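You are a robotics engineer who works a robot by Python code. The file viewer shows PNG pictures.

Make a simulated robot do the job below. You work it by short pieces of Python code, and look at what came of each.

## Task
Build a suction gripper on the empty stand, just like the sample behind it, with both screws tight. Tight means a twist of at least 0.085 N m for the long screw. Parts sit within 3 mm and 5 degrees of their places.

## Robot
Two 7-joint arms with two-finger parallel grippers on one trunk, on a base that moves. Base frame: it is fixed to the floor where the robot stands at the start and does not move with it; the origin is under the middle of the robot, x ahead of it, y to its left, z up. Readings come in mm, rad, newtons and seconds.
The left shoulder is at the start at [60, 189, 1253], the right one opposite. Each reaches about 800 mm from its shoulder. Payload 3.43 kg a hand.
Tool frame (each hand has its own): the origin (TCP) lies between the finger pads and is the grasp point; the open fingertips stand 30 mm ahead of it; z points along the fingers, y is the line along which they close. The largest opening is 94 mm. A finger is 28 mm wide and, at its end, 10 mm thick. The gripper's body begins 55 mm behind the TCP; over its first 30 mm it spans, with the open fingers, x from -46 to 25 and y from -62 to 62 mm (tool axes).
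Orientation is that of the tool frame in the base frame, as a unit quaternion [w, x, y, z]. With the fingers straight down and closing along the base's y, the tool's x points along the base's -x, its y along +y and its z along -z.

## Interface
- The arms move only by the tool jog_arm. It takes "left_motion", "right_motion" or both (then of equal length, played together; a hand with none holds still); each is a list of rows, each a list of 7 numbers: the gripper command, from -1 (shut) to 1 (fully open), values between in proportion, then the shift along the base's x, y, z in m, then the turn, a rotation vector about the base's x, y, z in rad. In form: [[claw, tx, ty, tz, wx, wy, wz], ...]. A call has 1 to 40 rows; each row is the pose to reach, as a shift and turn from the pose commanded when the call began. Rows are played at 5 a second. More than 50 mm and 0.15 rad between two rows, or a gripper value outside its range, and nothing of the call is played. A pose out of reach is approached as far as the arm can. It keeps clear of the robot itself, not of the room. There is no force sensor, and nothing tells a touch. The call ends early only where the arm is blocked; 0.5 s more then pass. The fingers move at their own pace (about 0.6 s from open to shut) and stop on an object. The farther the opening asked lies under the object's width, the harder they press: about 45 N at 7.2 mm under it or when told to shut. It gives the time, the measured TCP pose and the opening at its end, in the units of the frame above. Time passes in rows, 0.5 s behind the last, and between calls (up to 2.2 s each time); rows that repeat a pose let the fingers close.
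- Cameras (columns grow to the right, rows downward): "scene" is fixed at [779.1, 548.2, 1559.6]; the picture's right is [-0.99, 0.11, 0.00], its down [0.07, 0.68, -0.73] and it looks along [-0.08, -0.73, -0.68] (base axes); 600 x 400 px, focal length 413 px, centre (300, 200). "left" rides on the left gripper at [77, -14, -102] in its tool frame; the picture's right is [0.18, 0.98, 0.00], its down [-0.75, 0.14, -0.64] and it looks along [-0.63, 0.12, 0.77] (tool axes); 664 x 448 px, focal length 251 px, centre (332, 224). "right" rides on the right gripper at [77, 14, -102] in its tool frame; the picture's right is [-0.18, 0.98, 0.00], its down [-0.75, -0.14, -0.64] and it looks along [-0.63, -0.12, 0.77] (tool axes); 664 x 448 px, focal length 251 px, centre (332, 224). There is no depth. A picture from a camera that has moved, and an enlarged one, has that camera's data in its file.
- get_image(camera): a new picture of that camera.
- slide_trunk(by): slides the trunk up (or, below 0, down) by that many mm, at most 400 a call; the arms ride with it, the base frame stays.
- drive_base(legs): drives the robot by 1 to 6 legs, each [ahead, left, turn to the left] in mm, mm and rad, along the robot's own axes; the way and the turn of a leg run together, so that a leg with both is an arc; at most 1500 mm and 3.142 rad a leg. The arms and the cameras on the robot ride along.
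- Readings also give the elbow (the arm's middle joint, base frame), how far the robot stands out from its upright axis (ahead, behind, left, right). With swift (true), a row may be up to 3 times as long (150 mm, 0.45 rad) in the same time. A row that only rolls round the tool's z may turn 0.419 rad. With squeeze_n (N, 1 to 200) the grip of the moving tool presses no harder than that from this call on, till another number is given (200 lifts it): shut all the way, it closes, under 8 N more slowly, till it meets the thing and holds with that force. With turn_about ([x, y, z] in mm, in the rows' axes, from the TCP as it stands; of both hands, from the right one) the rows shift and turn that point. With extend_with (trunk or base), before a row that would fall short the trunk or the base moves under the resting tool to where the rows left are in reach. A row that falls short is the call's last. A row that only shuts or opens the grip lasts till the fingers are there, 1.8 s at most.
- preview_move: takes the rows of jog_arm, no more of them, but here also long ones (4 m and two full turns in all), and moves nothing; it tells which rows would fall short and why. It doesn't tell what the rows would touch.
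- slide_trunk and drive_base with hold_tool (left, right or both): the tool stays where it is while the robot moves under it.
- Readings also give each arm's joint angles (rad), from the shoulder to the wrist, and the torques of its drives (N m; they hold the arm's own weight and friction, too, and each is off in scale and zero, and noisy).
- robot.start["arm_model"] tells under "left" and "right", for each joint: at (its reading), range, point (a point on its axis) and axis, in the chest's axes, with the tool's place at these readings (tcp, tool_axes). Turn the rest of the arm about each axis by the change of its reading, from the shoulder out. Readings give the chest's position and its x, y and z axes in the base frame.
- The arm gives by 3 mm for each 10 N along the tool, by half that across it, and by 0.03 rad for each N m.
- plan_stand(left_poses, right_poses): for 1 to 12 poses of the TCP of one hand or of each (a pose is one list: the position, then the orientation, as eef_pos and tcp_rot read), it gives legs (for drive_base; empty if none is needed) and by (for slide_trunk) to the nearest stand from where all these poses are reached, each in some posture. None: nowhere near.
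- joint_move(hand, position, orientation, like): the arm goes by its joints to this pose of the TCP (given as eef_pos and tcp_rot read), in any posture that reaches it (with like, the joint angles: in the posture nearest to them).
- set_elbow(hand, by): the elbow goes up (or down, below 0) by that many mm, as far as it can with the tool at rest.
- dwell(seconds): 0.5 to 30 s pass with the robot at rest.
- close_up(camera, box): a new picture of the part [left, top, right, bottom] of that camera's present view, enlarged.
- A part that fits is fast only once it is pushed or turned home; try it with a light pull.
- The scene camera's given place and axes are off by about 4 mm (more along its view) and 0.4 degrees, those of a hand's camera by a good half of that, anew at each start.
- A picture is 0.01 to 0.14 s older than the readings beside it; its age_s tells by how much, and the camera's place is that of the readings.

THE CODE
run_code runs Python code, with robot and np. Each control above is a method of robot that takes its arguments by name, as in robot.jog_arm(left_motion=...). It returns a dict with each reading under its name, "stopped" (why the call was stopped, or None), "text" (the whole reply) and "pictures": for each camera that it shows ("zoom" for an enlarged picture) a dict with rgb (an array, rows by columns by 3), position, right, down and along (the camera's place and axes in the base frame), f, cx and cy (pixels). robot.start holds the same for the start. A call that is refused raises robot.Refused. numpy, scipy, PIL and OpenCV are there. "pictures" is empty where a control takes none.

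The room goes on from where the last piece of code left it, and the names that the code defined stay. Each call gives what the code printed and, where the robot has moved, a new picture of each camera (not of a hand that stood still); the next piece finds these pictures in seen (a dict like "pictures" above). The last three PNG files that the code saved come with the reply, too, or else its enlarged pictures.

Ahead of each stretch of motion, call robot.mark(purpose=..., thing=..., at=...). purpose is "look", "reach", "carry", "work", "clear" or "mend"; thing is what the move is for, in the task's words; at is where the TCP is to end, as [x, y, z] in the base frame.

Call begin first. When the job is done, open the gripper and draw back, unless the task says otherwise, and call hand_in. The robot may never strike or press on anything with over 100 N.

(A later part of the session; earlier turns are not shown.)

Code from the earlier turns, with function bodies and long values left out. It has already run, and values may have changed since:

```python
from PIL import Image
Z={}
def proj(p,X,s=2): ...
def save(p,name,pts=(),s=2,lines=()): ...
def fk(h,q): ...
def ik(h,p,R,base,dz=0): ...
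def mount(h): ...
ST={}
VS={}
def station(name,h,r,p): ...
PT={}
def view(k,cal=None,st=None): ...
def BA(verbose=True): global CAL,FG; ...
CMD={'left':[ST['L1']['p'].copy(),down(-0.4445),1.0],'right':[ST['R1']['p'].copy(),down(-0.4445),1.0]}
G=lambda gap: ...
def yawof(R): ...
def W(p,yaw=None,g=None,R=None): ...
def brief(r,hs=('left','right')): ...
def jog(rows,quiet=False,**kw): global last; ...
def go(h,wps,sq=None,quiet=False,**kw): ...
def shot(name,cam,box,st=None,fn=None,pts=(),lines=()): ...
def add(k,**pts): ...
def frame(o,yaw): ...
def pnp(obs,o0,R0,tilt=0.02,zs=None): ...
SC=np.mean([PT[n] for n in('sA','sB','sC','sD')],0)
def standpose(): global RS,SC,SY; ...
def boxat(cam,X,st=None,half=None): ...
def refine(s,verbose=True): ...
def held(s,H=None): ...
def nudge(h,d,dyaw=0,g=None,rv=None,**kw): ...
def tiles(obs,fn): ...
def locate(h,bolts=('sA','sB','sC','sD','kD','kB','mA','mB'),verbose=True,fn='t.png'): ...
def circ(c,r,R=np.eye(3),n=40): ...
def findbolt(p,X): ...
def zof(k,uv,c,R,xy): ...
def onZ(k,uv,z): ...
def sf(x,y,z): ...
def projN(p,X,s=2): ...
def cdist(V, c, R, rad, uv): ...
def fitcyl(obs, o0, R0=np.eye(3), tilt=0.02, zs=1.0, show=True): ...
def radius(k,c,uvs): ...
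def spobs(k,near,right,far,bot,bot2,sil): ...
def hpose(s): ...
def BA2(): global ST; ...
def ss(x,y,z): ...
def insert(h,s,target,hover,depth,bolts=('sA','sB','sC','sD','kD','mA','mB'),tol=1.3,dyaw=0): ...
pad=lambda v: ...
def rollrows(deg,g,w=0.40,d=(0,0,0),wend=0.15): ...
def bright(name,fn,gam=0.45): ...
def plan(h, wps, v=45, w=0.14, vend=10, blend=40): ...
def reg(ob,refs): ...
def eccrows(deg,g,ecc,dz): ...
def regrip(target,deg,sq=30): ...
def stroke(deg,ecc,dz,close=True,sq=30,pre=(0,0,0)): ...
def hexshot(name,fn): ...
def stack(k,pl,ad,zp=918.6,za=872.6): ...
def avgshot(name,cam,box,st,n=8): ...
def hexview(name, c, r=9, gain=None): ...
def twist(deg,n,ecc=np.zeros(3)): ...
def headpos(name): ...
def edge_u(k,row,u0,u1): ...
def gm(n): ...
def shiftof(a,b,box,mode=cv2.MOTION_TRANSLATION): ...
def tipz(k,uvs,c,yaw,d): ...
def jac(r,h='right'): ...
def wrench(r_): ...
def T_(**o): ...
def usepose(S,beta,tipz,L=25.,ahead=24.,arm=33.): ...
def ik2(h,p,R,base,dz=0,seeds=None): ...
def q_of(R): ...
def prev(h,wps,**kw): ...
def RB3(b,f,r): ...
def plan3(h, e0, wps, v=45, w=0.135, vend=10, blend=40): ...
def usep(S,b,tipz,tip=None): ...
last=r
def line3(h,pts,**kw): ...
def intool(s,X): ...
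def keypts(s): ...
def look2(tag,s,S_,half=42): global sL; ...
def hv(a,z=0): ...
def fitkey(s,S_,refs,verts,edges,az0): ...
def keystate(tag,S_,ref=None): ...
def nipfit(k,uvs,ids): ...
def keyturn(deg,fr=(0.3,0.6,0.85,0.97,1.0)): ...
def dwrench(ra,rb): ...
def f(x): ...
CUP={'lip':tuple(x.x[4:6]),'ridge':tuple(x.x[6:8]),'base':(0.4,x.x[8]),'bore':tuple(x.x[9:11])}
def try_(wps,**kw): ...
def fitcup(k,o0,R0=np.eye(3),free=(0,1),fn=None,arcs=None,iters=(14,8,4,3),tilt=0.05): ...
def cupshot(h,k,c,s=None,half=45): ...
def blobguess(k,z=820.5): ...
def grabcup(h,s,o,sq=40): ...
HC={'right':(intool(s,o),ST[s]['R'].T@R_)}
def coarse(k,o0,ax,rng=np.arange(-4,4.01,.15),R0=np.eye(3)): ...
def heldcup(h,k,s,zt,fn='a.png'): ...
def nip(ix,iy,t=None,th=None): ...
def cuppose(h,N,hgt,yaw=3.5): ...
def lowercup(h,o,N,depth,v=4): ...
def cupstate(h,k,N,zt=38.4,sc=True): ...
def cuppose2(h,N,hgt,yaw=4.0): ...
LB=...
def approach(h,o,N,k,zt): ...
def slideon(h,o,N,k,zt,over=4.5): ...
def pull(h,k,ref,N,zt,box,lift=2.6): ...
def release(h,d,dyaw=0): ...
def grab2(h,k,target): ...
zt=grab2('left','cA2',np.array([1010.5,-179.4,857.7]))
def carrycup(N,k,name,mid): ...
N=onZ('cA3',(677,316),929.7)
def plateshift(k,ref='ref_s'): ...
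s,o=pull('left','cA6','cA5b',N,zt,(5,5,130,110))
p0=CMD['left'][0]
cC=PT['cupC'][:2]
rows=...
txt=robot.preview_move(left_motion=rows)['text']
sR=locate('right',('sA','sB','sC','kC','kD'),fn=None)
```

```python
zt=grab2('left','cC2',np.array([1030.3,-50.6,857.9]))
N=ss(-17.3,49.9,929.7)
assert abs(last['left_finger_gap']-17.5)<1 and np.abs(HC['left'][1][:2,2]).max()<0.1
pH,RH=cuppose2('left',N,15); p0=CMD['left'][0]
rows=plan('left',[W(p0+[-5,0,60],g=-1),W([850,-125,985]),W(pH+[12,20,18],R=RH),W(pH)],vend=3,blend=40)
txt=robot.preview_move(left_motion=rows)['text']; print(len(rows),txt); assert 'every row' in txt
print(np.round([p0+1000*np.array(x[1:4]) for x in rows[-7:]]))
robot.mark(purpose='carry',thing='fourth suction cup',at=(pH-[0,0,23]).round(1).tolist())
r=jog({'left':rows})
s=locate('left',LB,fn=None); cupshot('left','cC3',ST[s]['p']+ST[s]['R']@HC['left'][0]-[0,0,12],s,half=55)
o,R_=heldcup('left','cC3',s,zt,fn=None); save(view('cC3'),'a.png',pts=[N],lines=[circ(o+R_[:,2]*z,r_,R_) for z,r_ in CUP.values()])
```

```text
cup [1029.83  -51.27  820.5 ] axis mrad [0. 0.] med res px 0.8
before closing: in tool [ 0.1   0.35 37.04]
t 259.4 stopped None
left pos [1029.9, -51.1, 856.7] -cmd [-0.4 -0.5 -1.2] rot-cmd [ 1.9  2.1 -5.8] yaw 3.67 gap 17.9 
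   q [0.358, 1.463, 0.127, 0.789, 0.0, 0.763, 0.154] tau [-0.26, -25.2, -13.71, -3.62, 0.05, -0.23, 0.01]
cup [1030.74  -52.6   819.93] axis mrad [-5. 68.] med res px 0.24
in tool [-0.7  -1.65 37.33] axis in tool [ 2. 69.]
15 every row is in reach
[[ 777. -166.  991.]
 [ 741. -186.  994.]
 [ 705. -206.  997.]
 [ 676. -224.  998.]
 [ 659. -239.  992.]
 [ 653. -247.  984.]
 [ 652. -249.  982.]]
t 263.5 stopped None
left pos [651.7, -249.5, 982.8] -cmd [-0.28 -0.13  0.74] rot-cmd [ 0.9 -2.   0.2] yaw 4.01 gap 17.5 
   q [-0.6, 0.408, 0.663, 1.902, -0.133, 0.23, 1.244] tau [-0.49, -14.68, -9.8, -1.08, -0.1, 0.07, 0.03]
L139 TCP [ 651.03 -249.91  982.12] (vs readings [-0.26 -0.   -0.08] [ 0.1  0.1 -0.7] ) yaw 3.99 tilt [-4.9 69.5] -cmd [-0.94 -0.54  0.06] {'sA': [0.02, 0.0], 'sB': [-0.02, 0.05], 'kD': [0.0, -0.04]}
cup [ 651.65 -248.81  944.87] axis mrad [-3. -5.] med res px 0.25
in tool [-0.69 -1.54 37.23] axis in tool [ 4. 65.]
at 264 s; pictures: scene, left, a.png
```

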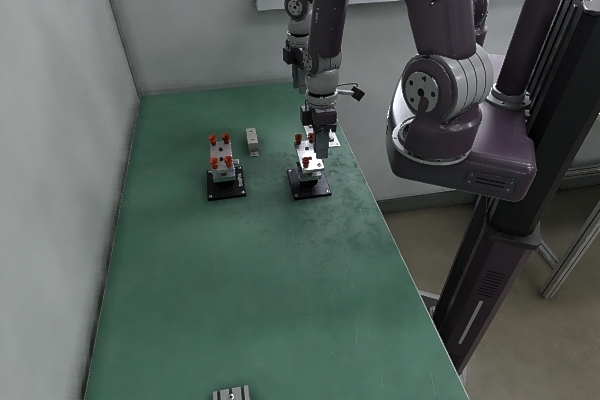

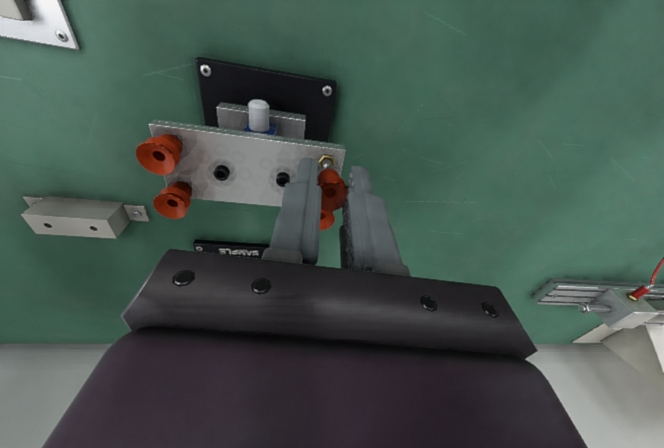

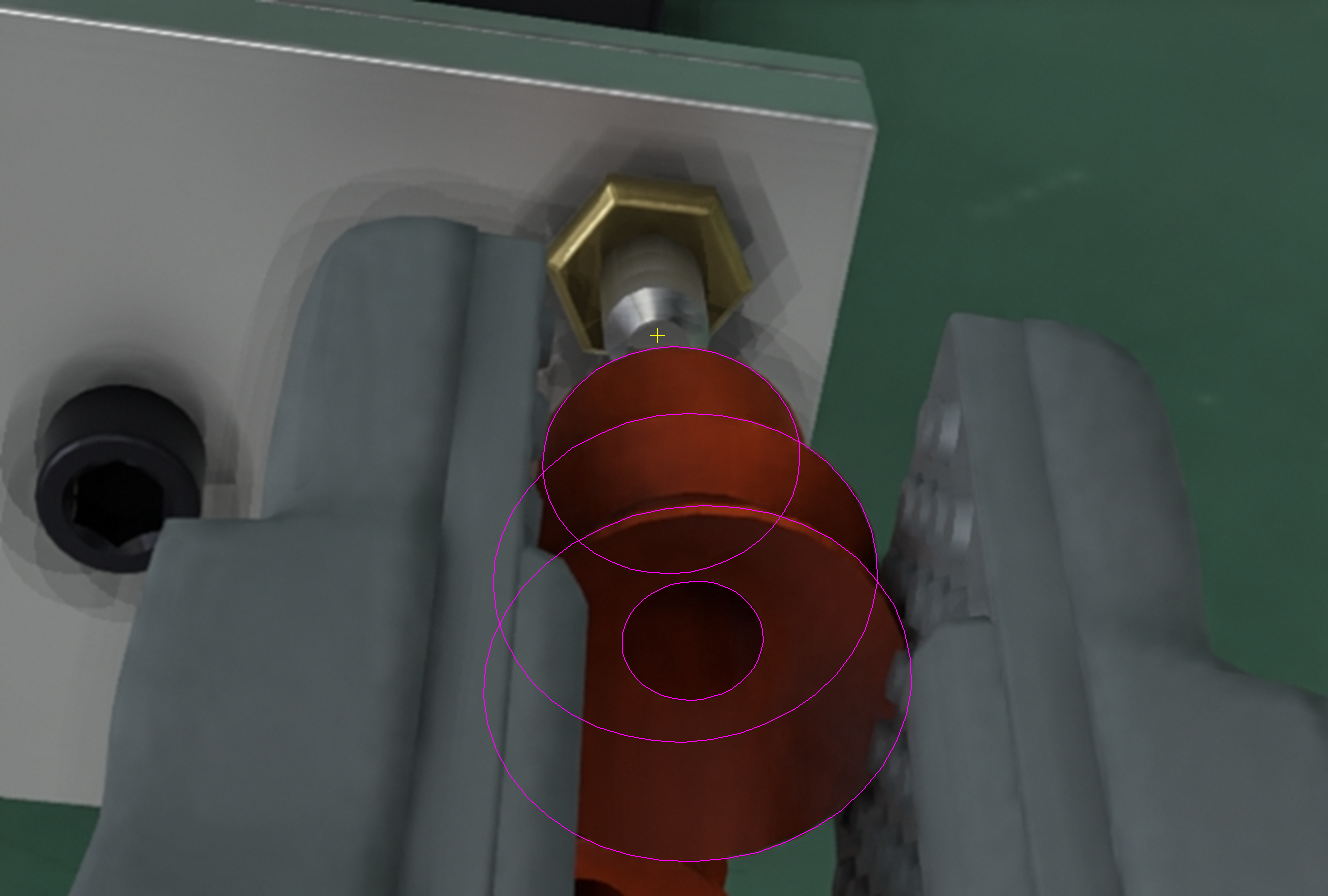

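```python
N=onZ('cC3',(657,348),929.7); print('nipple',N,'cup-nipple',o-N)
shot('ref_s','scene',[270,128,350,195])
s,o=approach('left',o,N,'cC4',zt)
if np.linalg.norm((o-N)[:2])<1.5:
    robot.mark(purpose='work',thing='fourth suction cup',at=(CMD['left'][0]-[0,0,9]).round(1).tolist())
    s,o=slideon('left',o,N,'cC5',zt,over=4.0)
```

```text
nipple [ 653.31 -248.23  929.7 ] cup-nipple [-1.67 -0.57 15.17]
cup [ 654.11 -247.07  931.53] axis mrad [-2. -9.] med res px 0.26
in tool [-0.66 -1.5  37.23] axis in tool [ 3. 62.]
TCP [ 653.53 -248.23  968.77] -cmd [-0.12  0.56  0.39] cup-nipple [0.79 1.16 1.83] cup top 952.73 tau [-0.49, -14.71, -10.23, -1.25, -0.08, 0.17, 0.02]
cup [ 652.84 -249.08  926.53] axis mrad [-2. -1.] med res px 0.29
in tool [-0.62 -1.63 37.22] axis in tool [ 2. 71.]
TCP [ 652.26 -250.18  963.76] -cmd [-0.59 -0.22  1.21] cup-nipple [-0.48 -0.84 -3.17] cup top 947.73 tau [-1.01, -15.47, -9.92, -1.83, -0.08, -0.32, 0.09]
cup [ 652.35 -248.54  922.27] axis mrad [-4. -3.] med res px 0.31
in tool [-0.68 -1.5  37.23] axis in tool [ 5. 66.]
TCP [ 651.74 -249.63  959.52] -cmd [-1.11  0.32  5.79] cup-nipple [-0.96 -0.3  -7.43] cup top 943.47 tau [-0.33, -11.81, -8.62, -2.02, -0.06, -1.5, -0.1]
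scene shift px (2.9 px/mm): adapter [0.59 0.01]
at 268 s; pictures: scene, left, a.png, b.png
```

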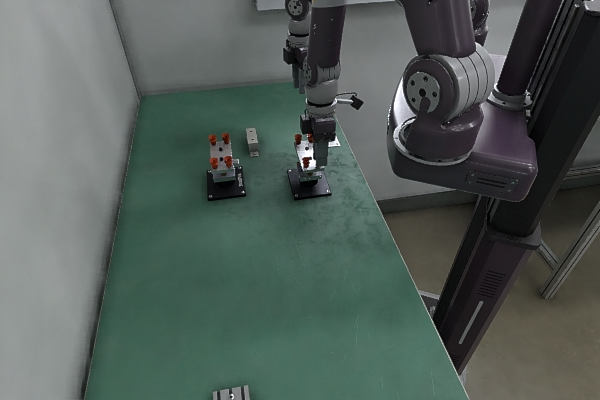

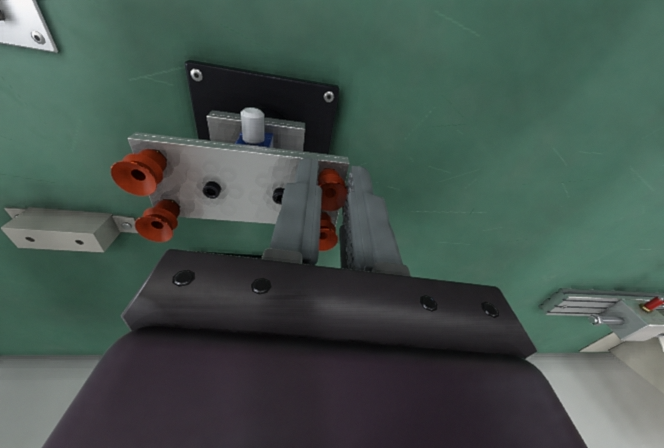

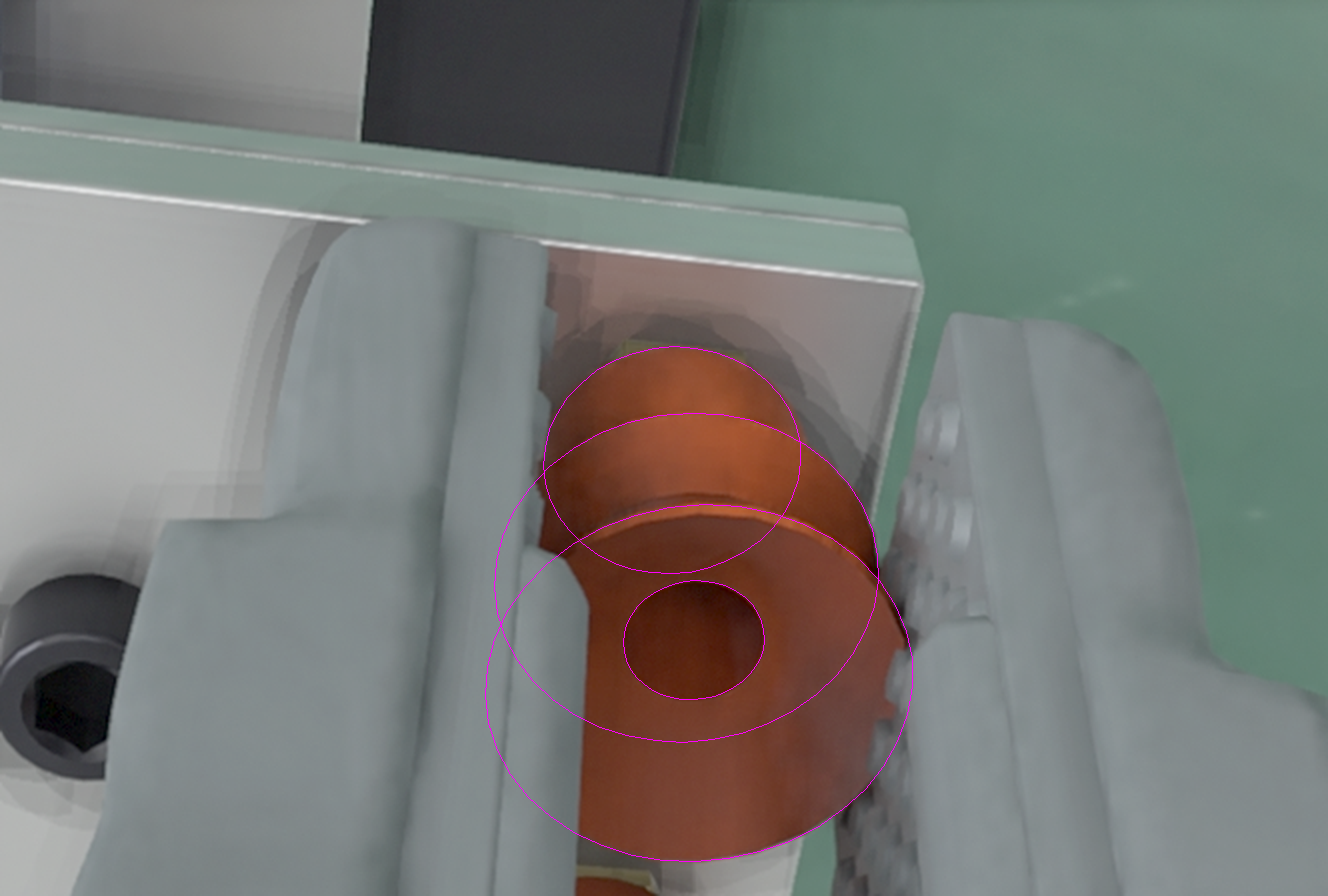

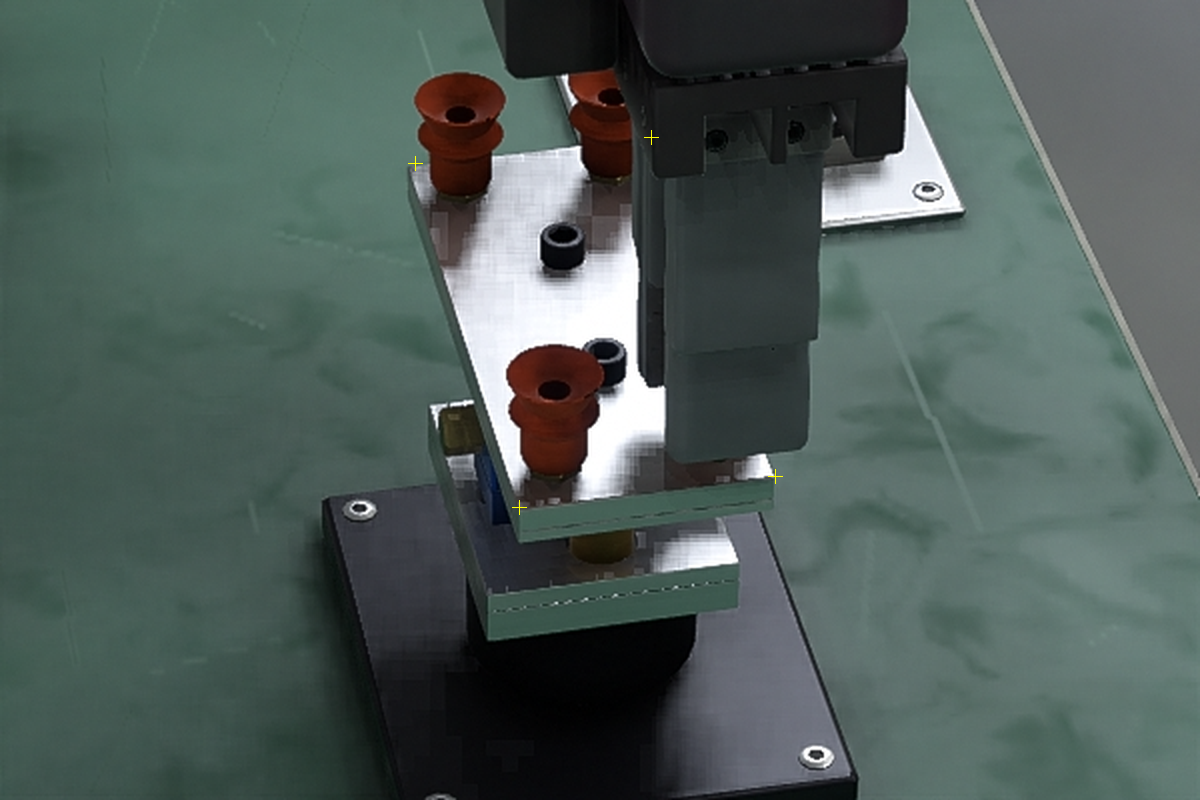

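```python
s,o=pull('left','cC6','cC5b',N,zt,(2,280,66,395))
shot('fin0','left',[100,50,400,252],s,'c.png')
```

```text
cup [ 653.29 -248.76  924.32] axis mrad [ 13. -14.] med res px 0.26
in tool [-0.35 -1.41 37.23] axis in tool [-10.  57.]
TCP [ 653.09 -250.07  961.55] -cmd [ 0.23 -0.11 -0.57] cup-nipple [-0.03 -0.53 -5.38] cup top 945.52 tau [-0.06, -16.31, -10.76, -1.34, 0.02, 0.58, -0.01]
scene shift px (2.9 px/mm): adapter [ 0.7  -0.95]
hand rose 2.03
box offsets 0.0 0.0 plate shift in hand picture px (array([ 1.34, -8.63], dtype=float32), 0.9973)
at 269 s; pictures: scene, b.png, a.png, c.png
```

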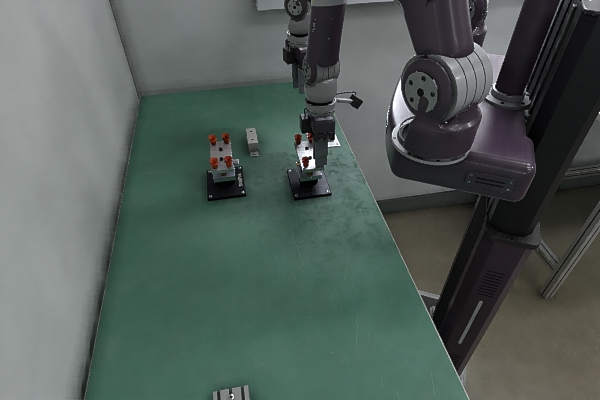

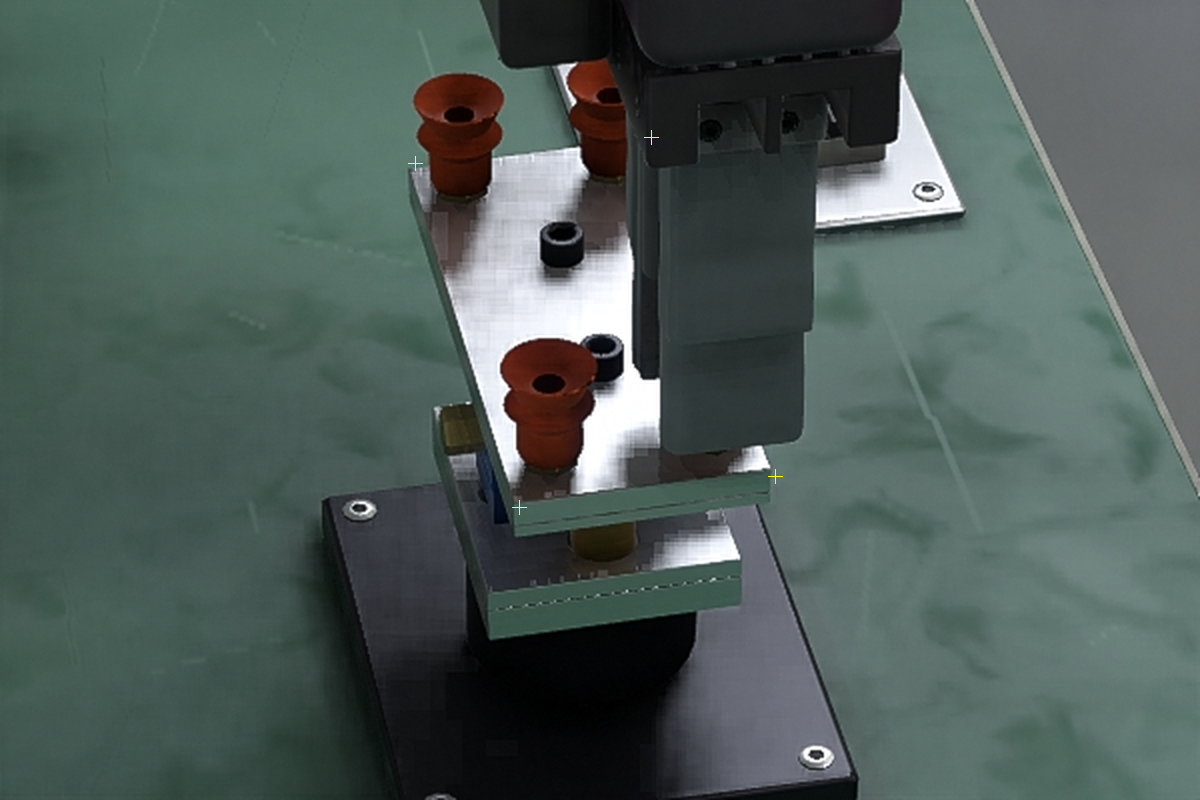

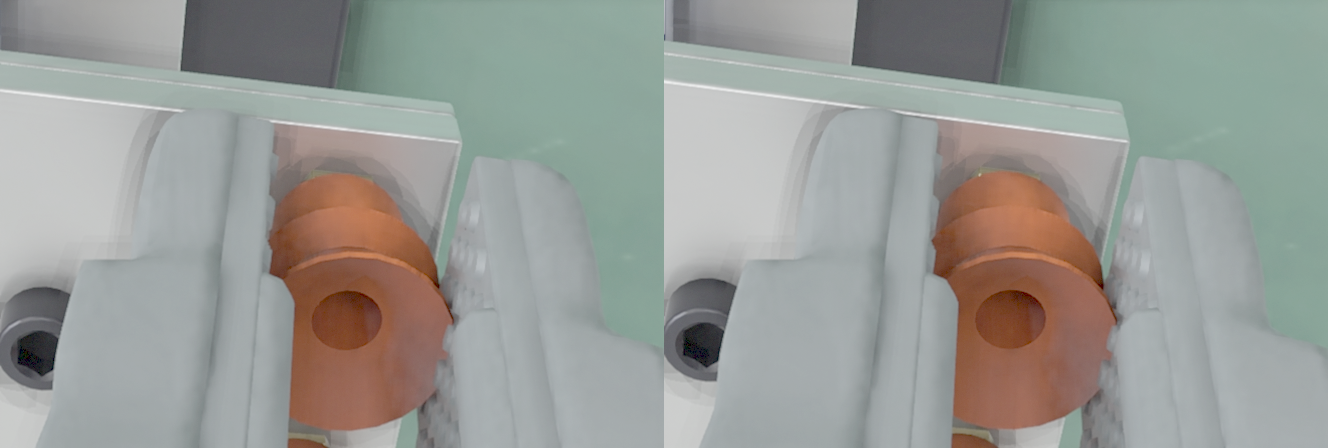

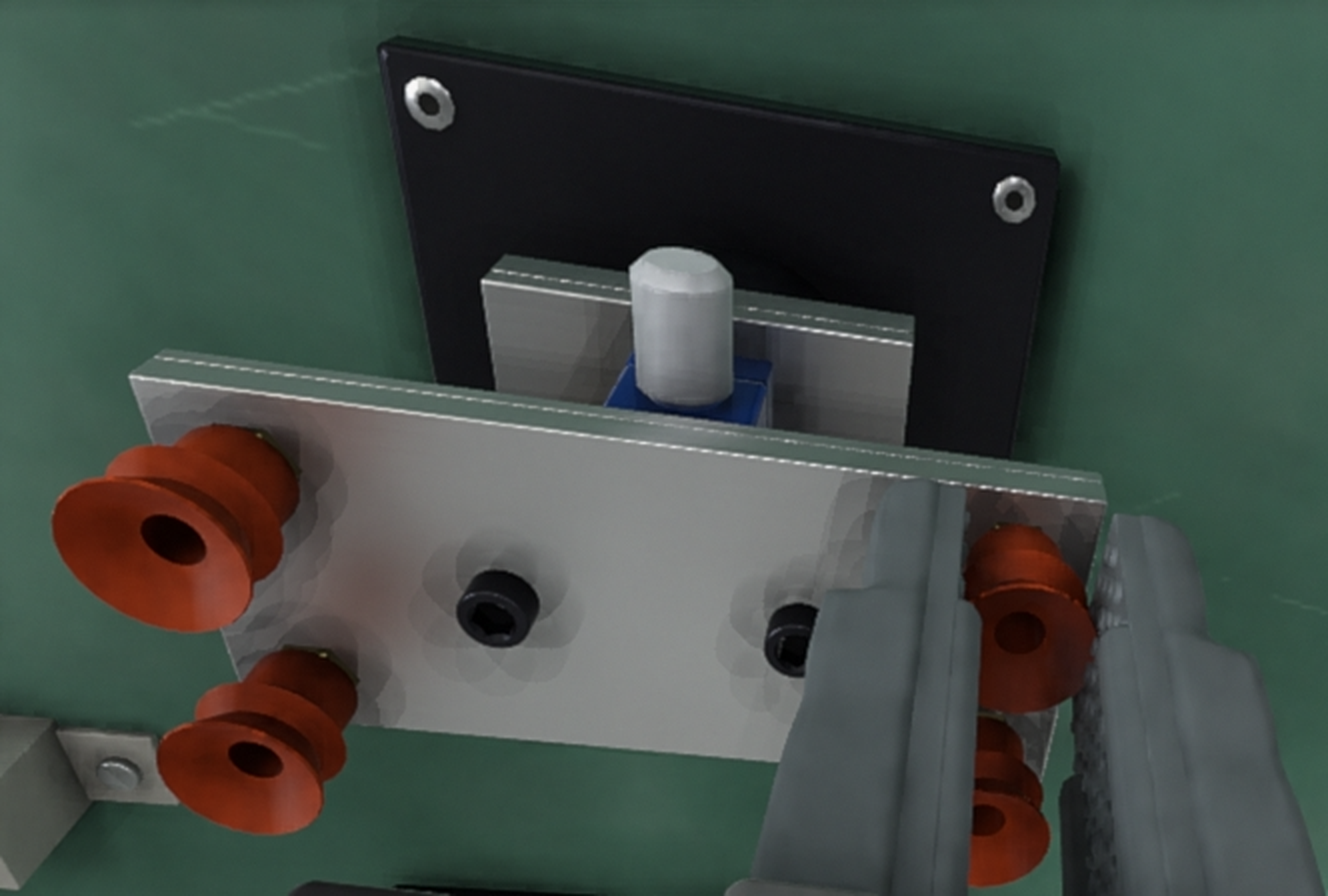

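```python
release('left',[-0.3,0,-3.3])
p0=CMD['left'][0]; PE=[735,-150,1030]
robot.mark(purpose='clear',thing='finished suction gripper',at=PE)
rows=plan('left',[W(p0+[0,0,40],g=G(27)),W(PE,-10,G(60))],vend=5,blend=15)
txt=robot.preview_move(left_motion=rows)['text']; print(len(rows),txt); assert 'every row' in txt
r=jog({'left':rows})
s=locate('left',('sA','sB','sC','sD','mA','mB','mD','kD'),fn='t.png'); sF=s
shot('fin_s','scene',[190,112,360,225],None,'a.png')
sR=locate('right',('sA','sB','sC','kC','kD'),fn=None); shot('fin_r','right',[454,96,664,238],sR,'b.png')
Z['_t']=robot.get_image(camera='left')['pictures']['left']; VS['_t']=s; u,v=proj(view('_t'),ss(0,0,915),1); print(u,v); u=max(u,110); v=max(v,74)
shot('fin_l','left',[int(u-110),int(v-74),int(u+110),int(v+74)],s,'c.png')
```

```text
7 every row is in reach
t 272.9 stopped None
left pos [735.5, -148.6, 1030.0] -cmd [0.5 1.4 0. ] rot-cmd [0.2 2.  2.3] yaw -9.87 gap 59.3 
   q [-0.11, 0.274, 0.56, 2.1, 0.002, 0.206, 0.382] tau [-1.14, -12.48, -9.71, -1.43, -0.02, 0.03, -0.02]
L144 TCP [ 734.97 -149.46 1030.19] (vs readings [-0.5  -0.18 -0.33] [ 0.   0.2 -0.7] ) yaw -9.89 tilt [-0.9  0.3] -cmd [-0.03  0.54  0.19] {'sC': [-0.0, 0.03], 'sD': [0.04, 0.0], 'mA': [-0.05, -0.05]}
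R145 TCP [ 670.13 -520.23 1009.59] (vs readings [ 0.39  0.61 -0.33] [ 0.4 -0.2  0.2] ) yaw 19.82 tilt [-4.2 -0.1] -cmd [ 0.13 -0.23 -0.41] {'sA': [0.01, -0.06], 'sB': [0.0, 0.07], 'sC': [0.03, -0.01], 'kC': [0.06, 0.07], 'kD': [-0.09, -0.08]}
120.93718239017045 43.60907472389576
at 273 s; pictures: scene, left, a.png, b.png, c.png
```

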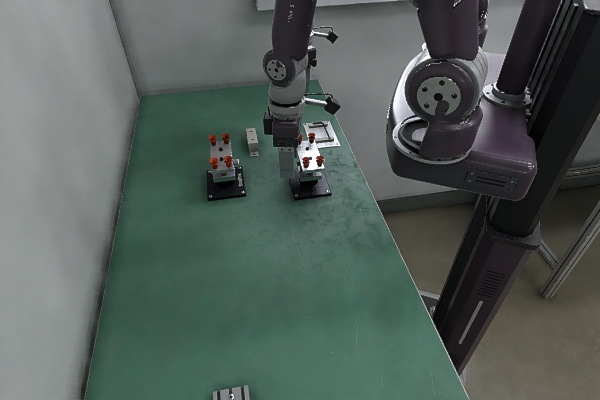

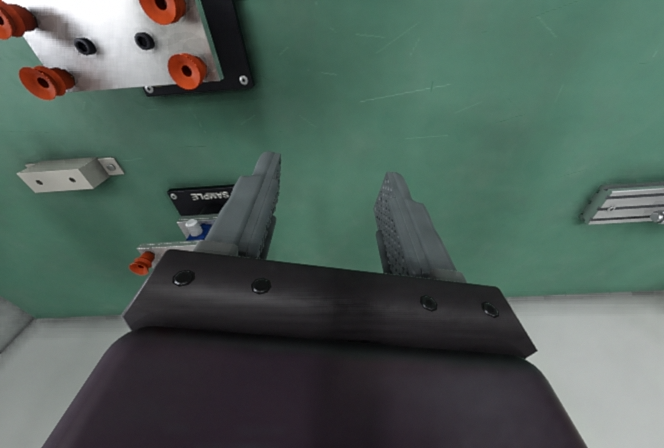

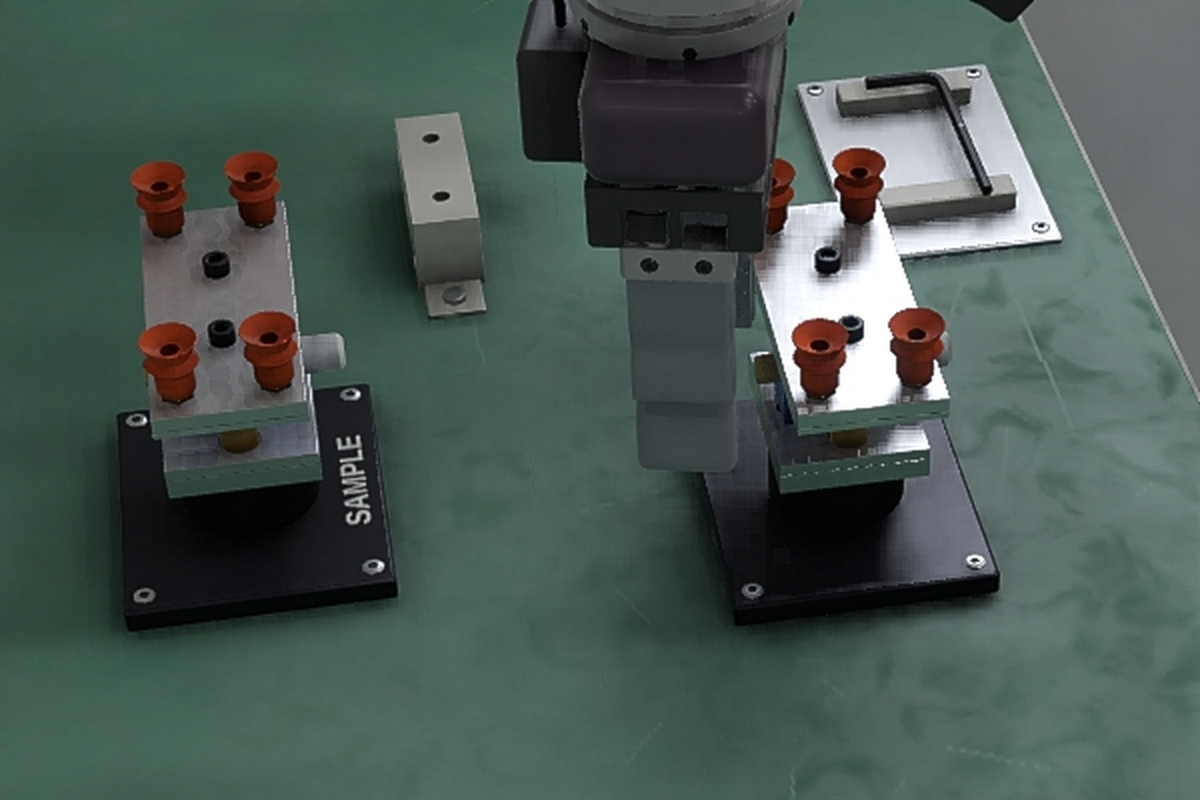

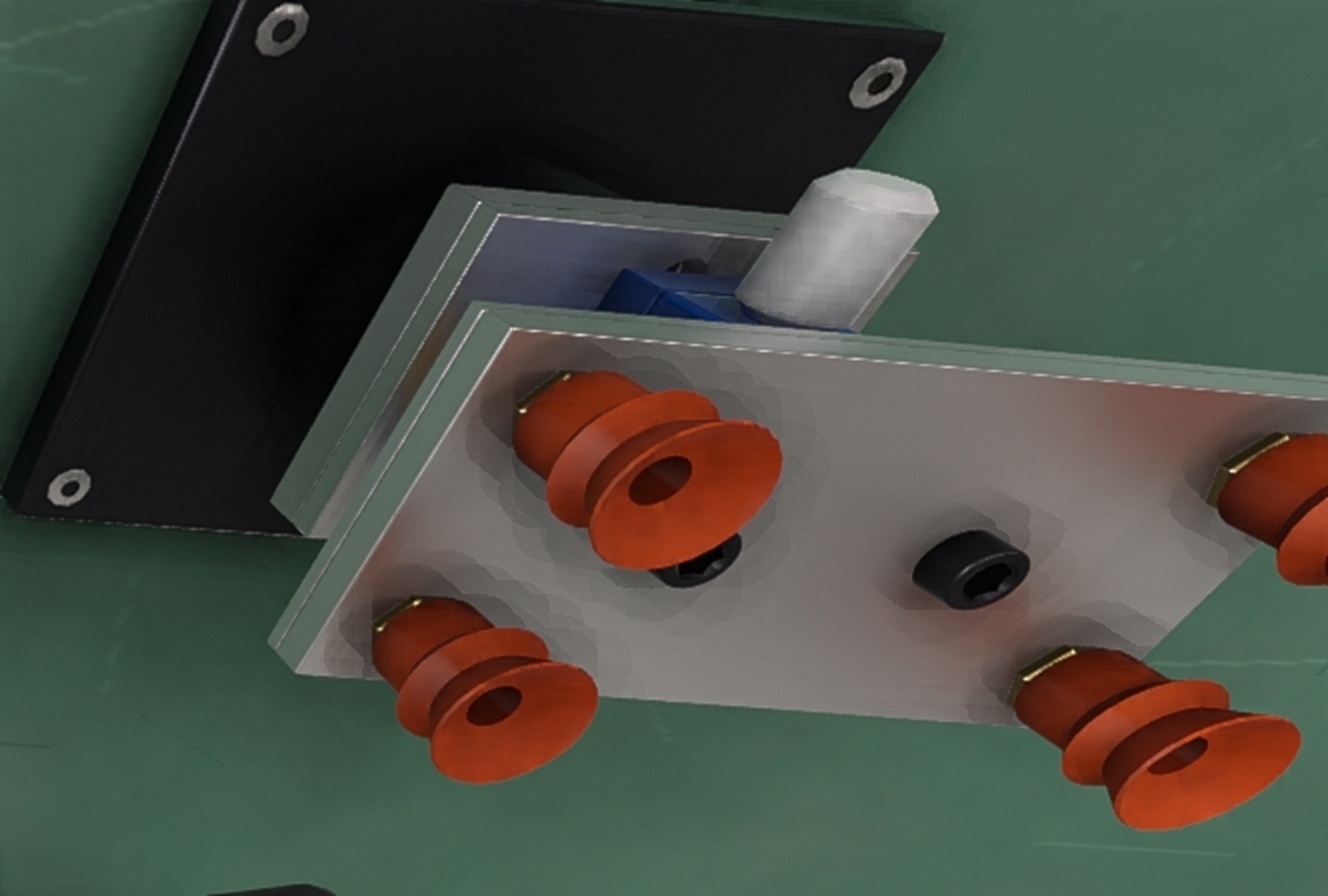

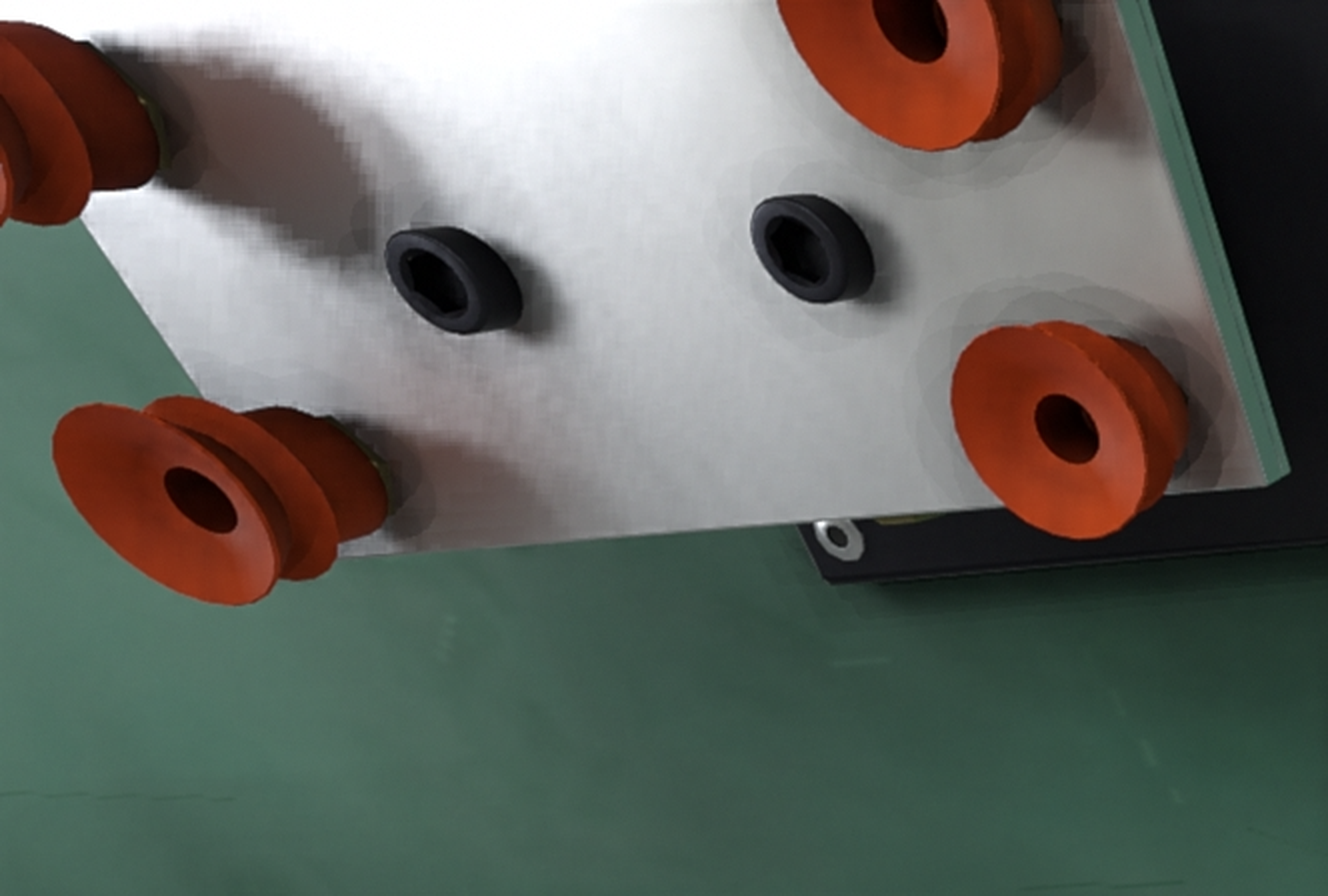

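```python
def sf(X): return (RS.T@(np.array(X)-SC*[1,1,0])).round(2)
arcs={'lip':[(0,350)],'ridge':[(-70,70)],'base':[(-45,45)],'bore':[(0,350)]}
print('bore centres (nominal +-17,+-50, z',921.9+CUP['bore'][0],')')
for nm,o_ in (('+-',dict(fin_r=(494,706),fin_l=(201,500))),('++',dict(fin_r=(1178,756),fin_l=(1067,429))),('--',dict(fin_r=(660,479),fin_s=(859,172))),('-+',dict(fin_l=(910,14),fin_s=(917,334)))):
    X,e=T_(**o_); print(nm,sf(X),e)
X,e=T_(fin_r=(990,581),fin_l=(796,252)); print('screw +y top',sf(X),e); XP=X
XM=onZ('fin_l',(432,283),924.6); print('screw -y',sf(XM))
print('plate corners',[sf(onZ('fin_r',uv,918.6)) for uv in ((511,328),(297,672))],sf(onZ('fin_l',(1266,485),918.6)))
print('adapter corners',[sf(onZ('fin_r',uv,872.6)) for uv in ((498,213),(305,536),(918,252))])
shot('fs1','scene',[285,128,345,200],None,'a.png'); shot('fs2','scene',[195,128,255,200],None,'b.png')
Z['_t']=robot.get_image(camera='left')['pictures']['left']; VS['_t']=sF; ims=[]
for nm,c in (('fp',np.r_[XP[:2],924.6]),('fm',XM)):
    u,v=proj(view('_t'),c,1); avgshot(nm,'left',[int(u-25),int(v-17),int(u+25),int(v+17)],sF,8); ims.append(hexview(nm,c,gain=60))
Image.fromarray(np.hstack(ims)).resize((1440,720)).save('hx.png')
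```

```text
bore centres (nominal +-17,+-50, z 938.872338396681 )
+- [ 16.17 -49.44 938.63] [0.02 0.02]
++ [ 16.9   50.35 938.78] [0. 0.]
-- [-17.85 -49.49 938.72] [0.16 0.16]
-+ [-17.13  50.75 938.97] [0.1 0.1]
screw +y top [ -0.23  21.01 924.56] [0.1 0.1]
screw -y [ -0.52 -20.88 924.6 ]
plate corners [array([-27.64, -61.29, 918.6 ]), array([ 25.56, -61.38, 918.6 ])] [ 26.84  61.99 918.6 ]
adapter corners [array([-28.24, -33.67, 872.6 ]), array([ 27.12, -34.28, 872.6 ]), array([-27.66,  33.73, 872.6 ])]
at 273 s; pictures: a.png, b.png, hx.png
```

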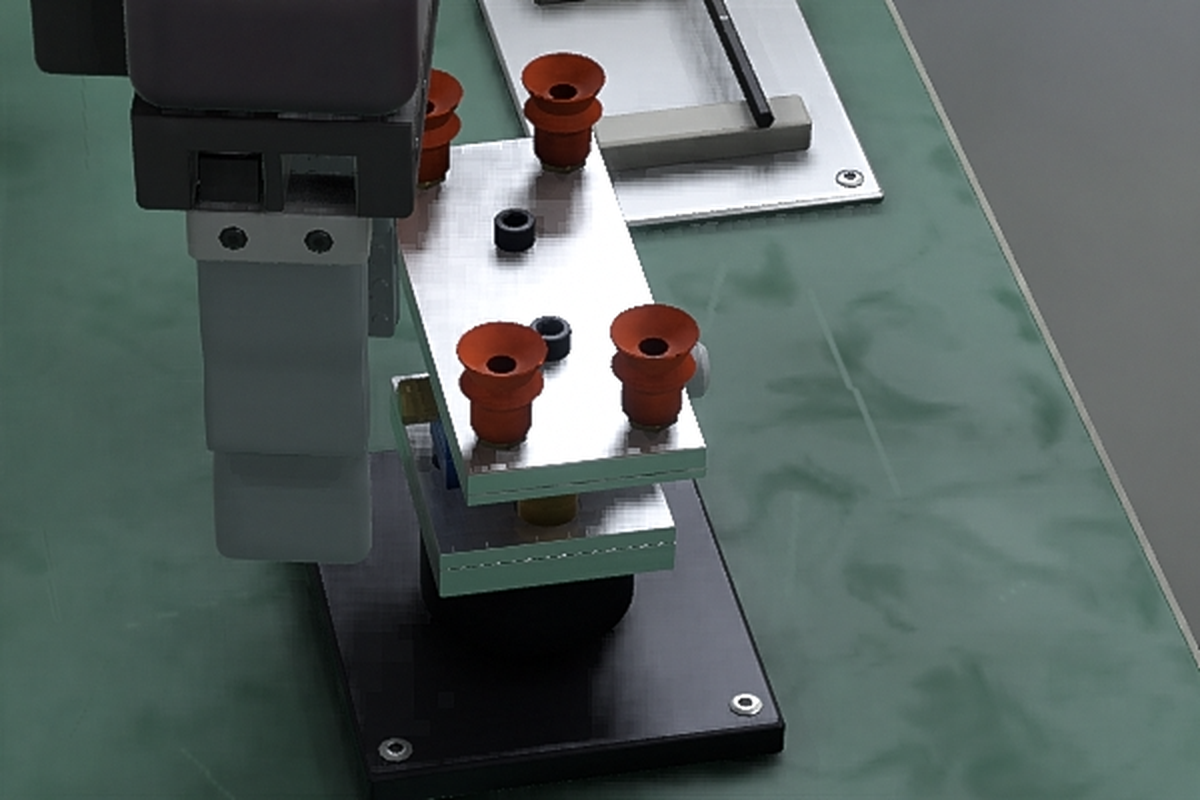

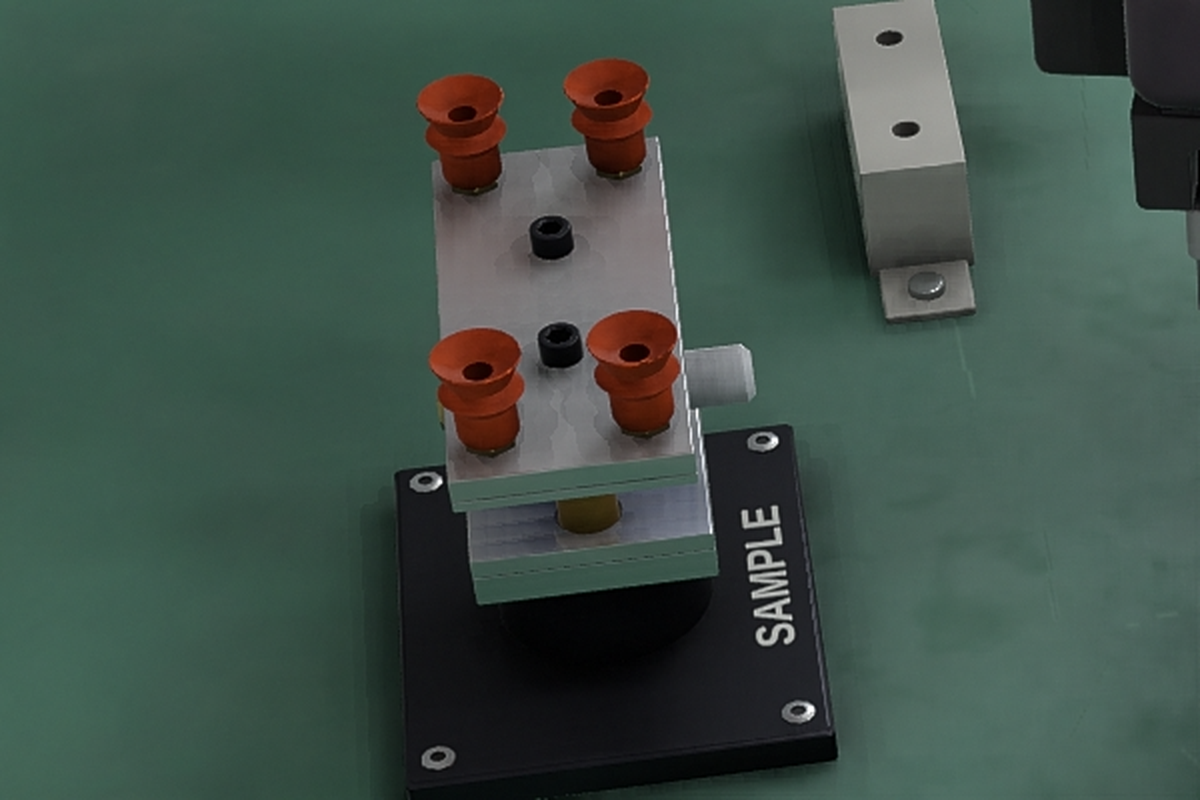

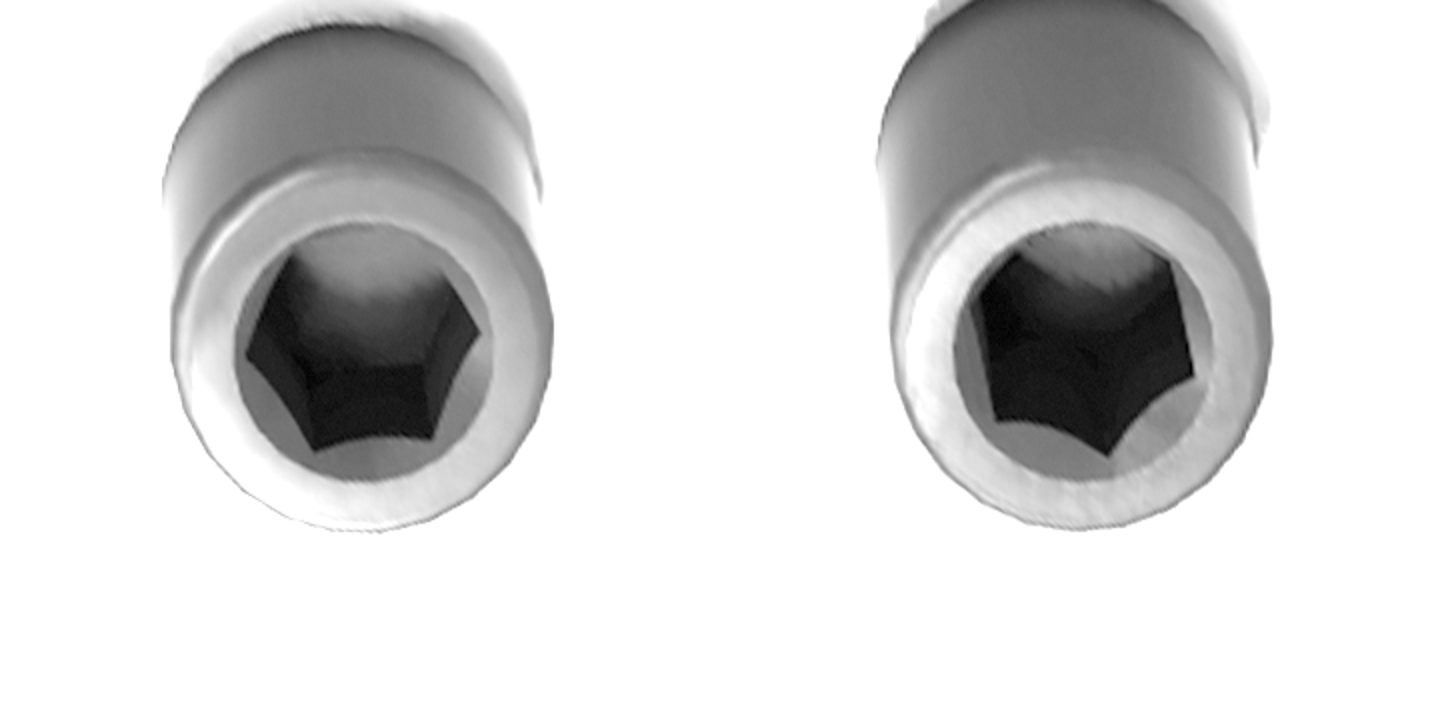

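```python
X,e=T_(fin_r=(888,188),fin0=(681,266)); print('my silencer end',sf(X),e)
MC=(PT['mA']+PT['mB']+PT['mC']+PT['mD'])/4; off=MC-(PT['sA']+PT['sB']+PT['sC']+PT['sD'])/4; off[2]=0
shot('fe1','left',[140,195,240,262],sF,'a.png',pts=[X+off])
shot('fe2','scene',[222,150,252,180],None,'b.png',pts=[X+off])
print({k:last[k] for k in ('left_eef_pos','right_eef_pos','left_finger_gap','right_finger_gap')})
```

```text
my silencer end [-41.13   0.24 893.35] [0.39 0.39]
{'left_eef_pos': [735.5, -148.6, 1030.0], 'right_eef_pos': [670.4, -520.5, 1010.3], 'left_finger_gap': 59.3, 'right_finger_gap': 27.1}
at 273 s; pictures: a.png, b.png
```

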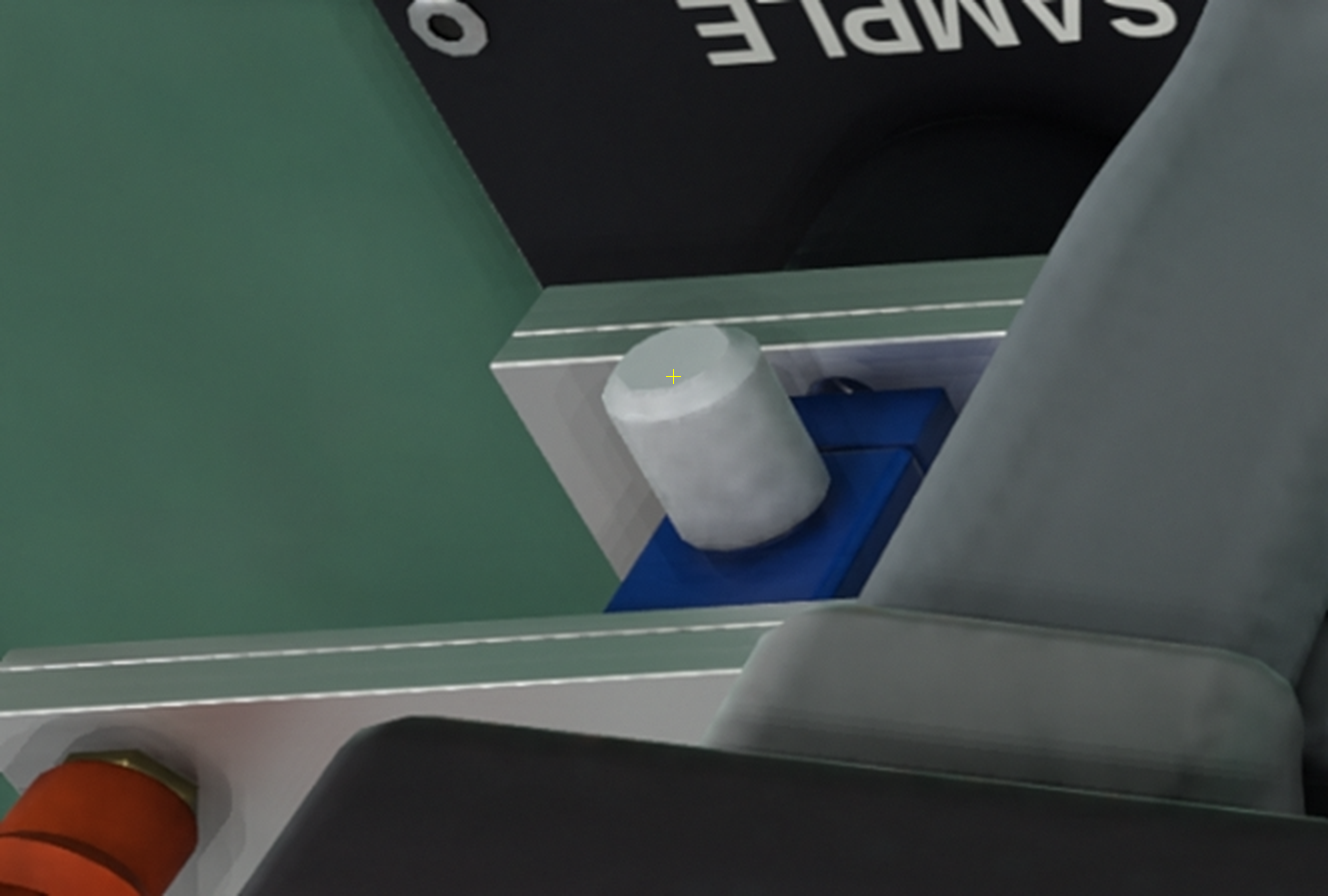

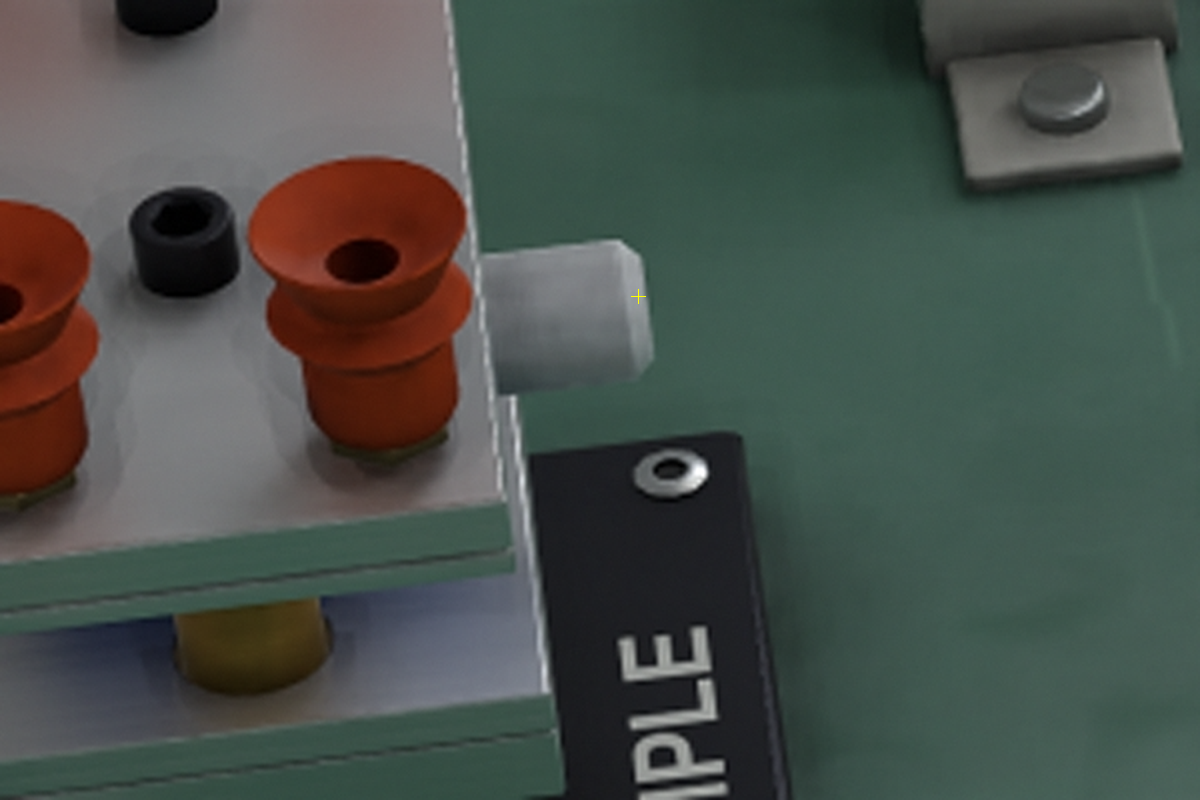

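Request:
hand_in()

```text
Handed in.
```

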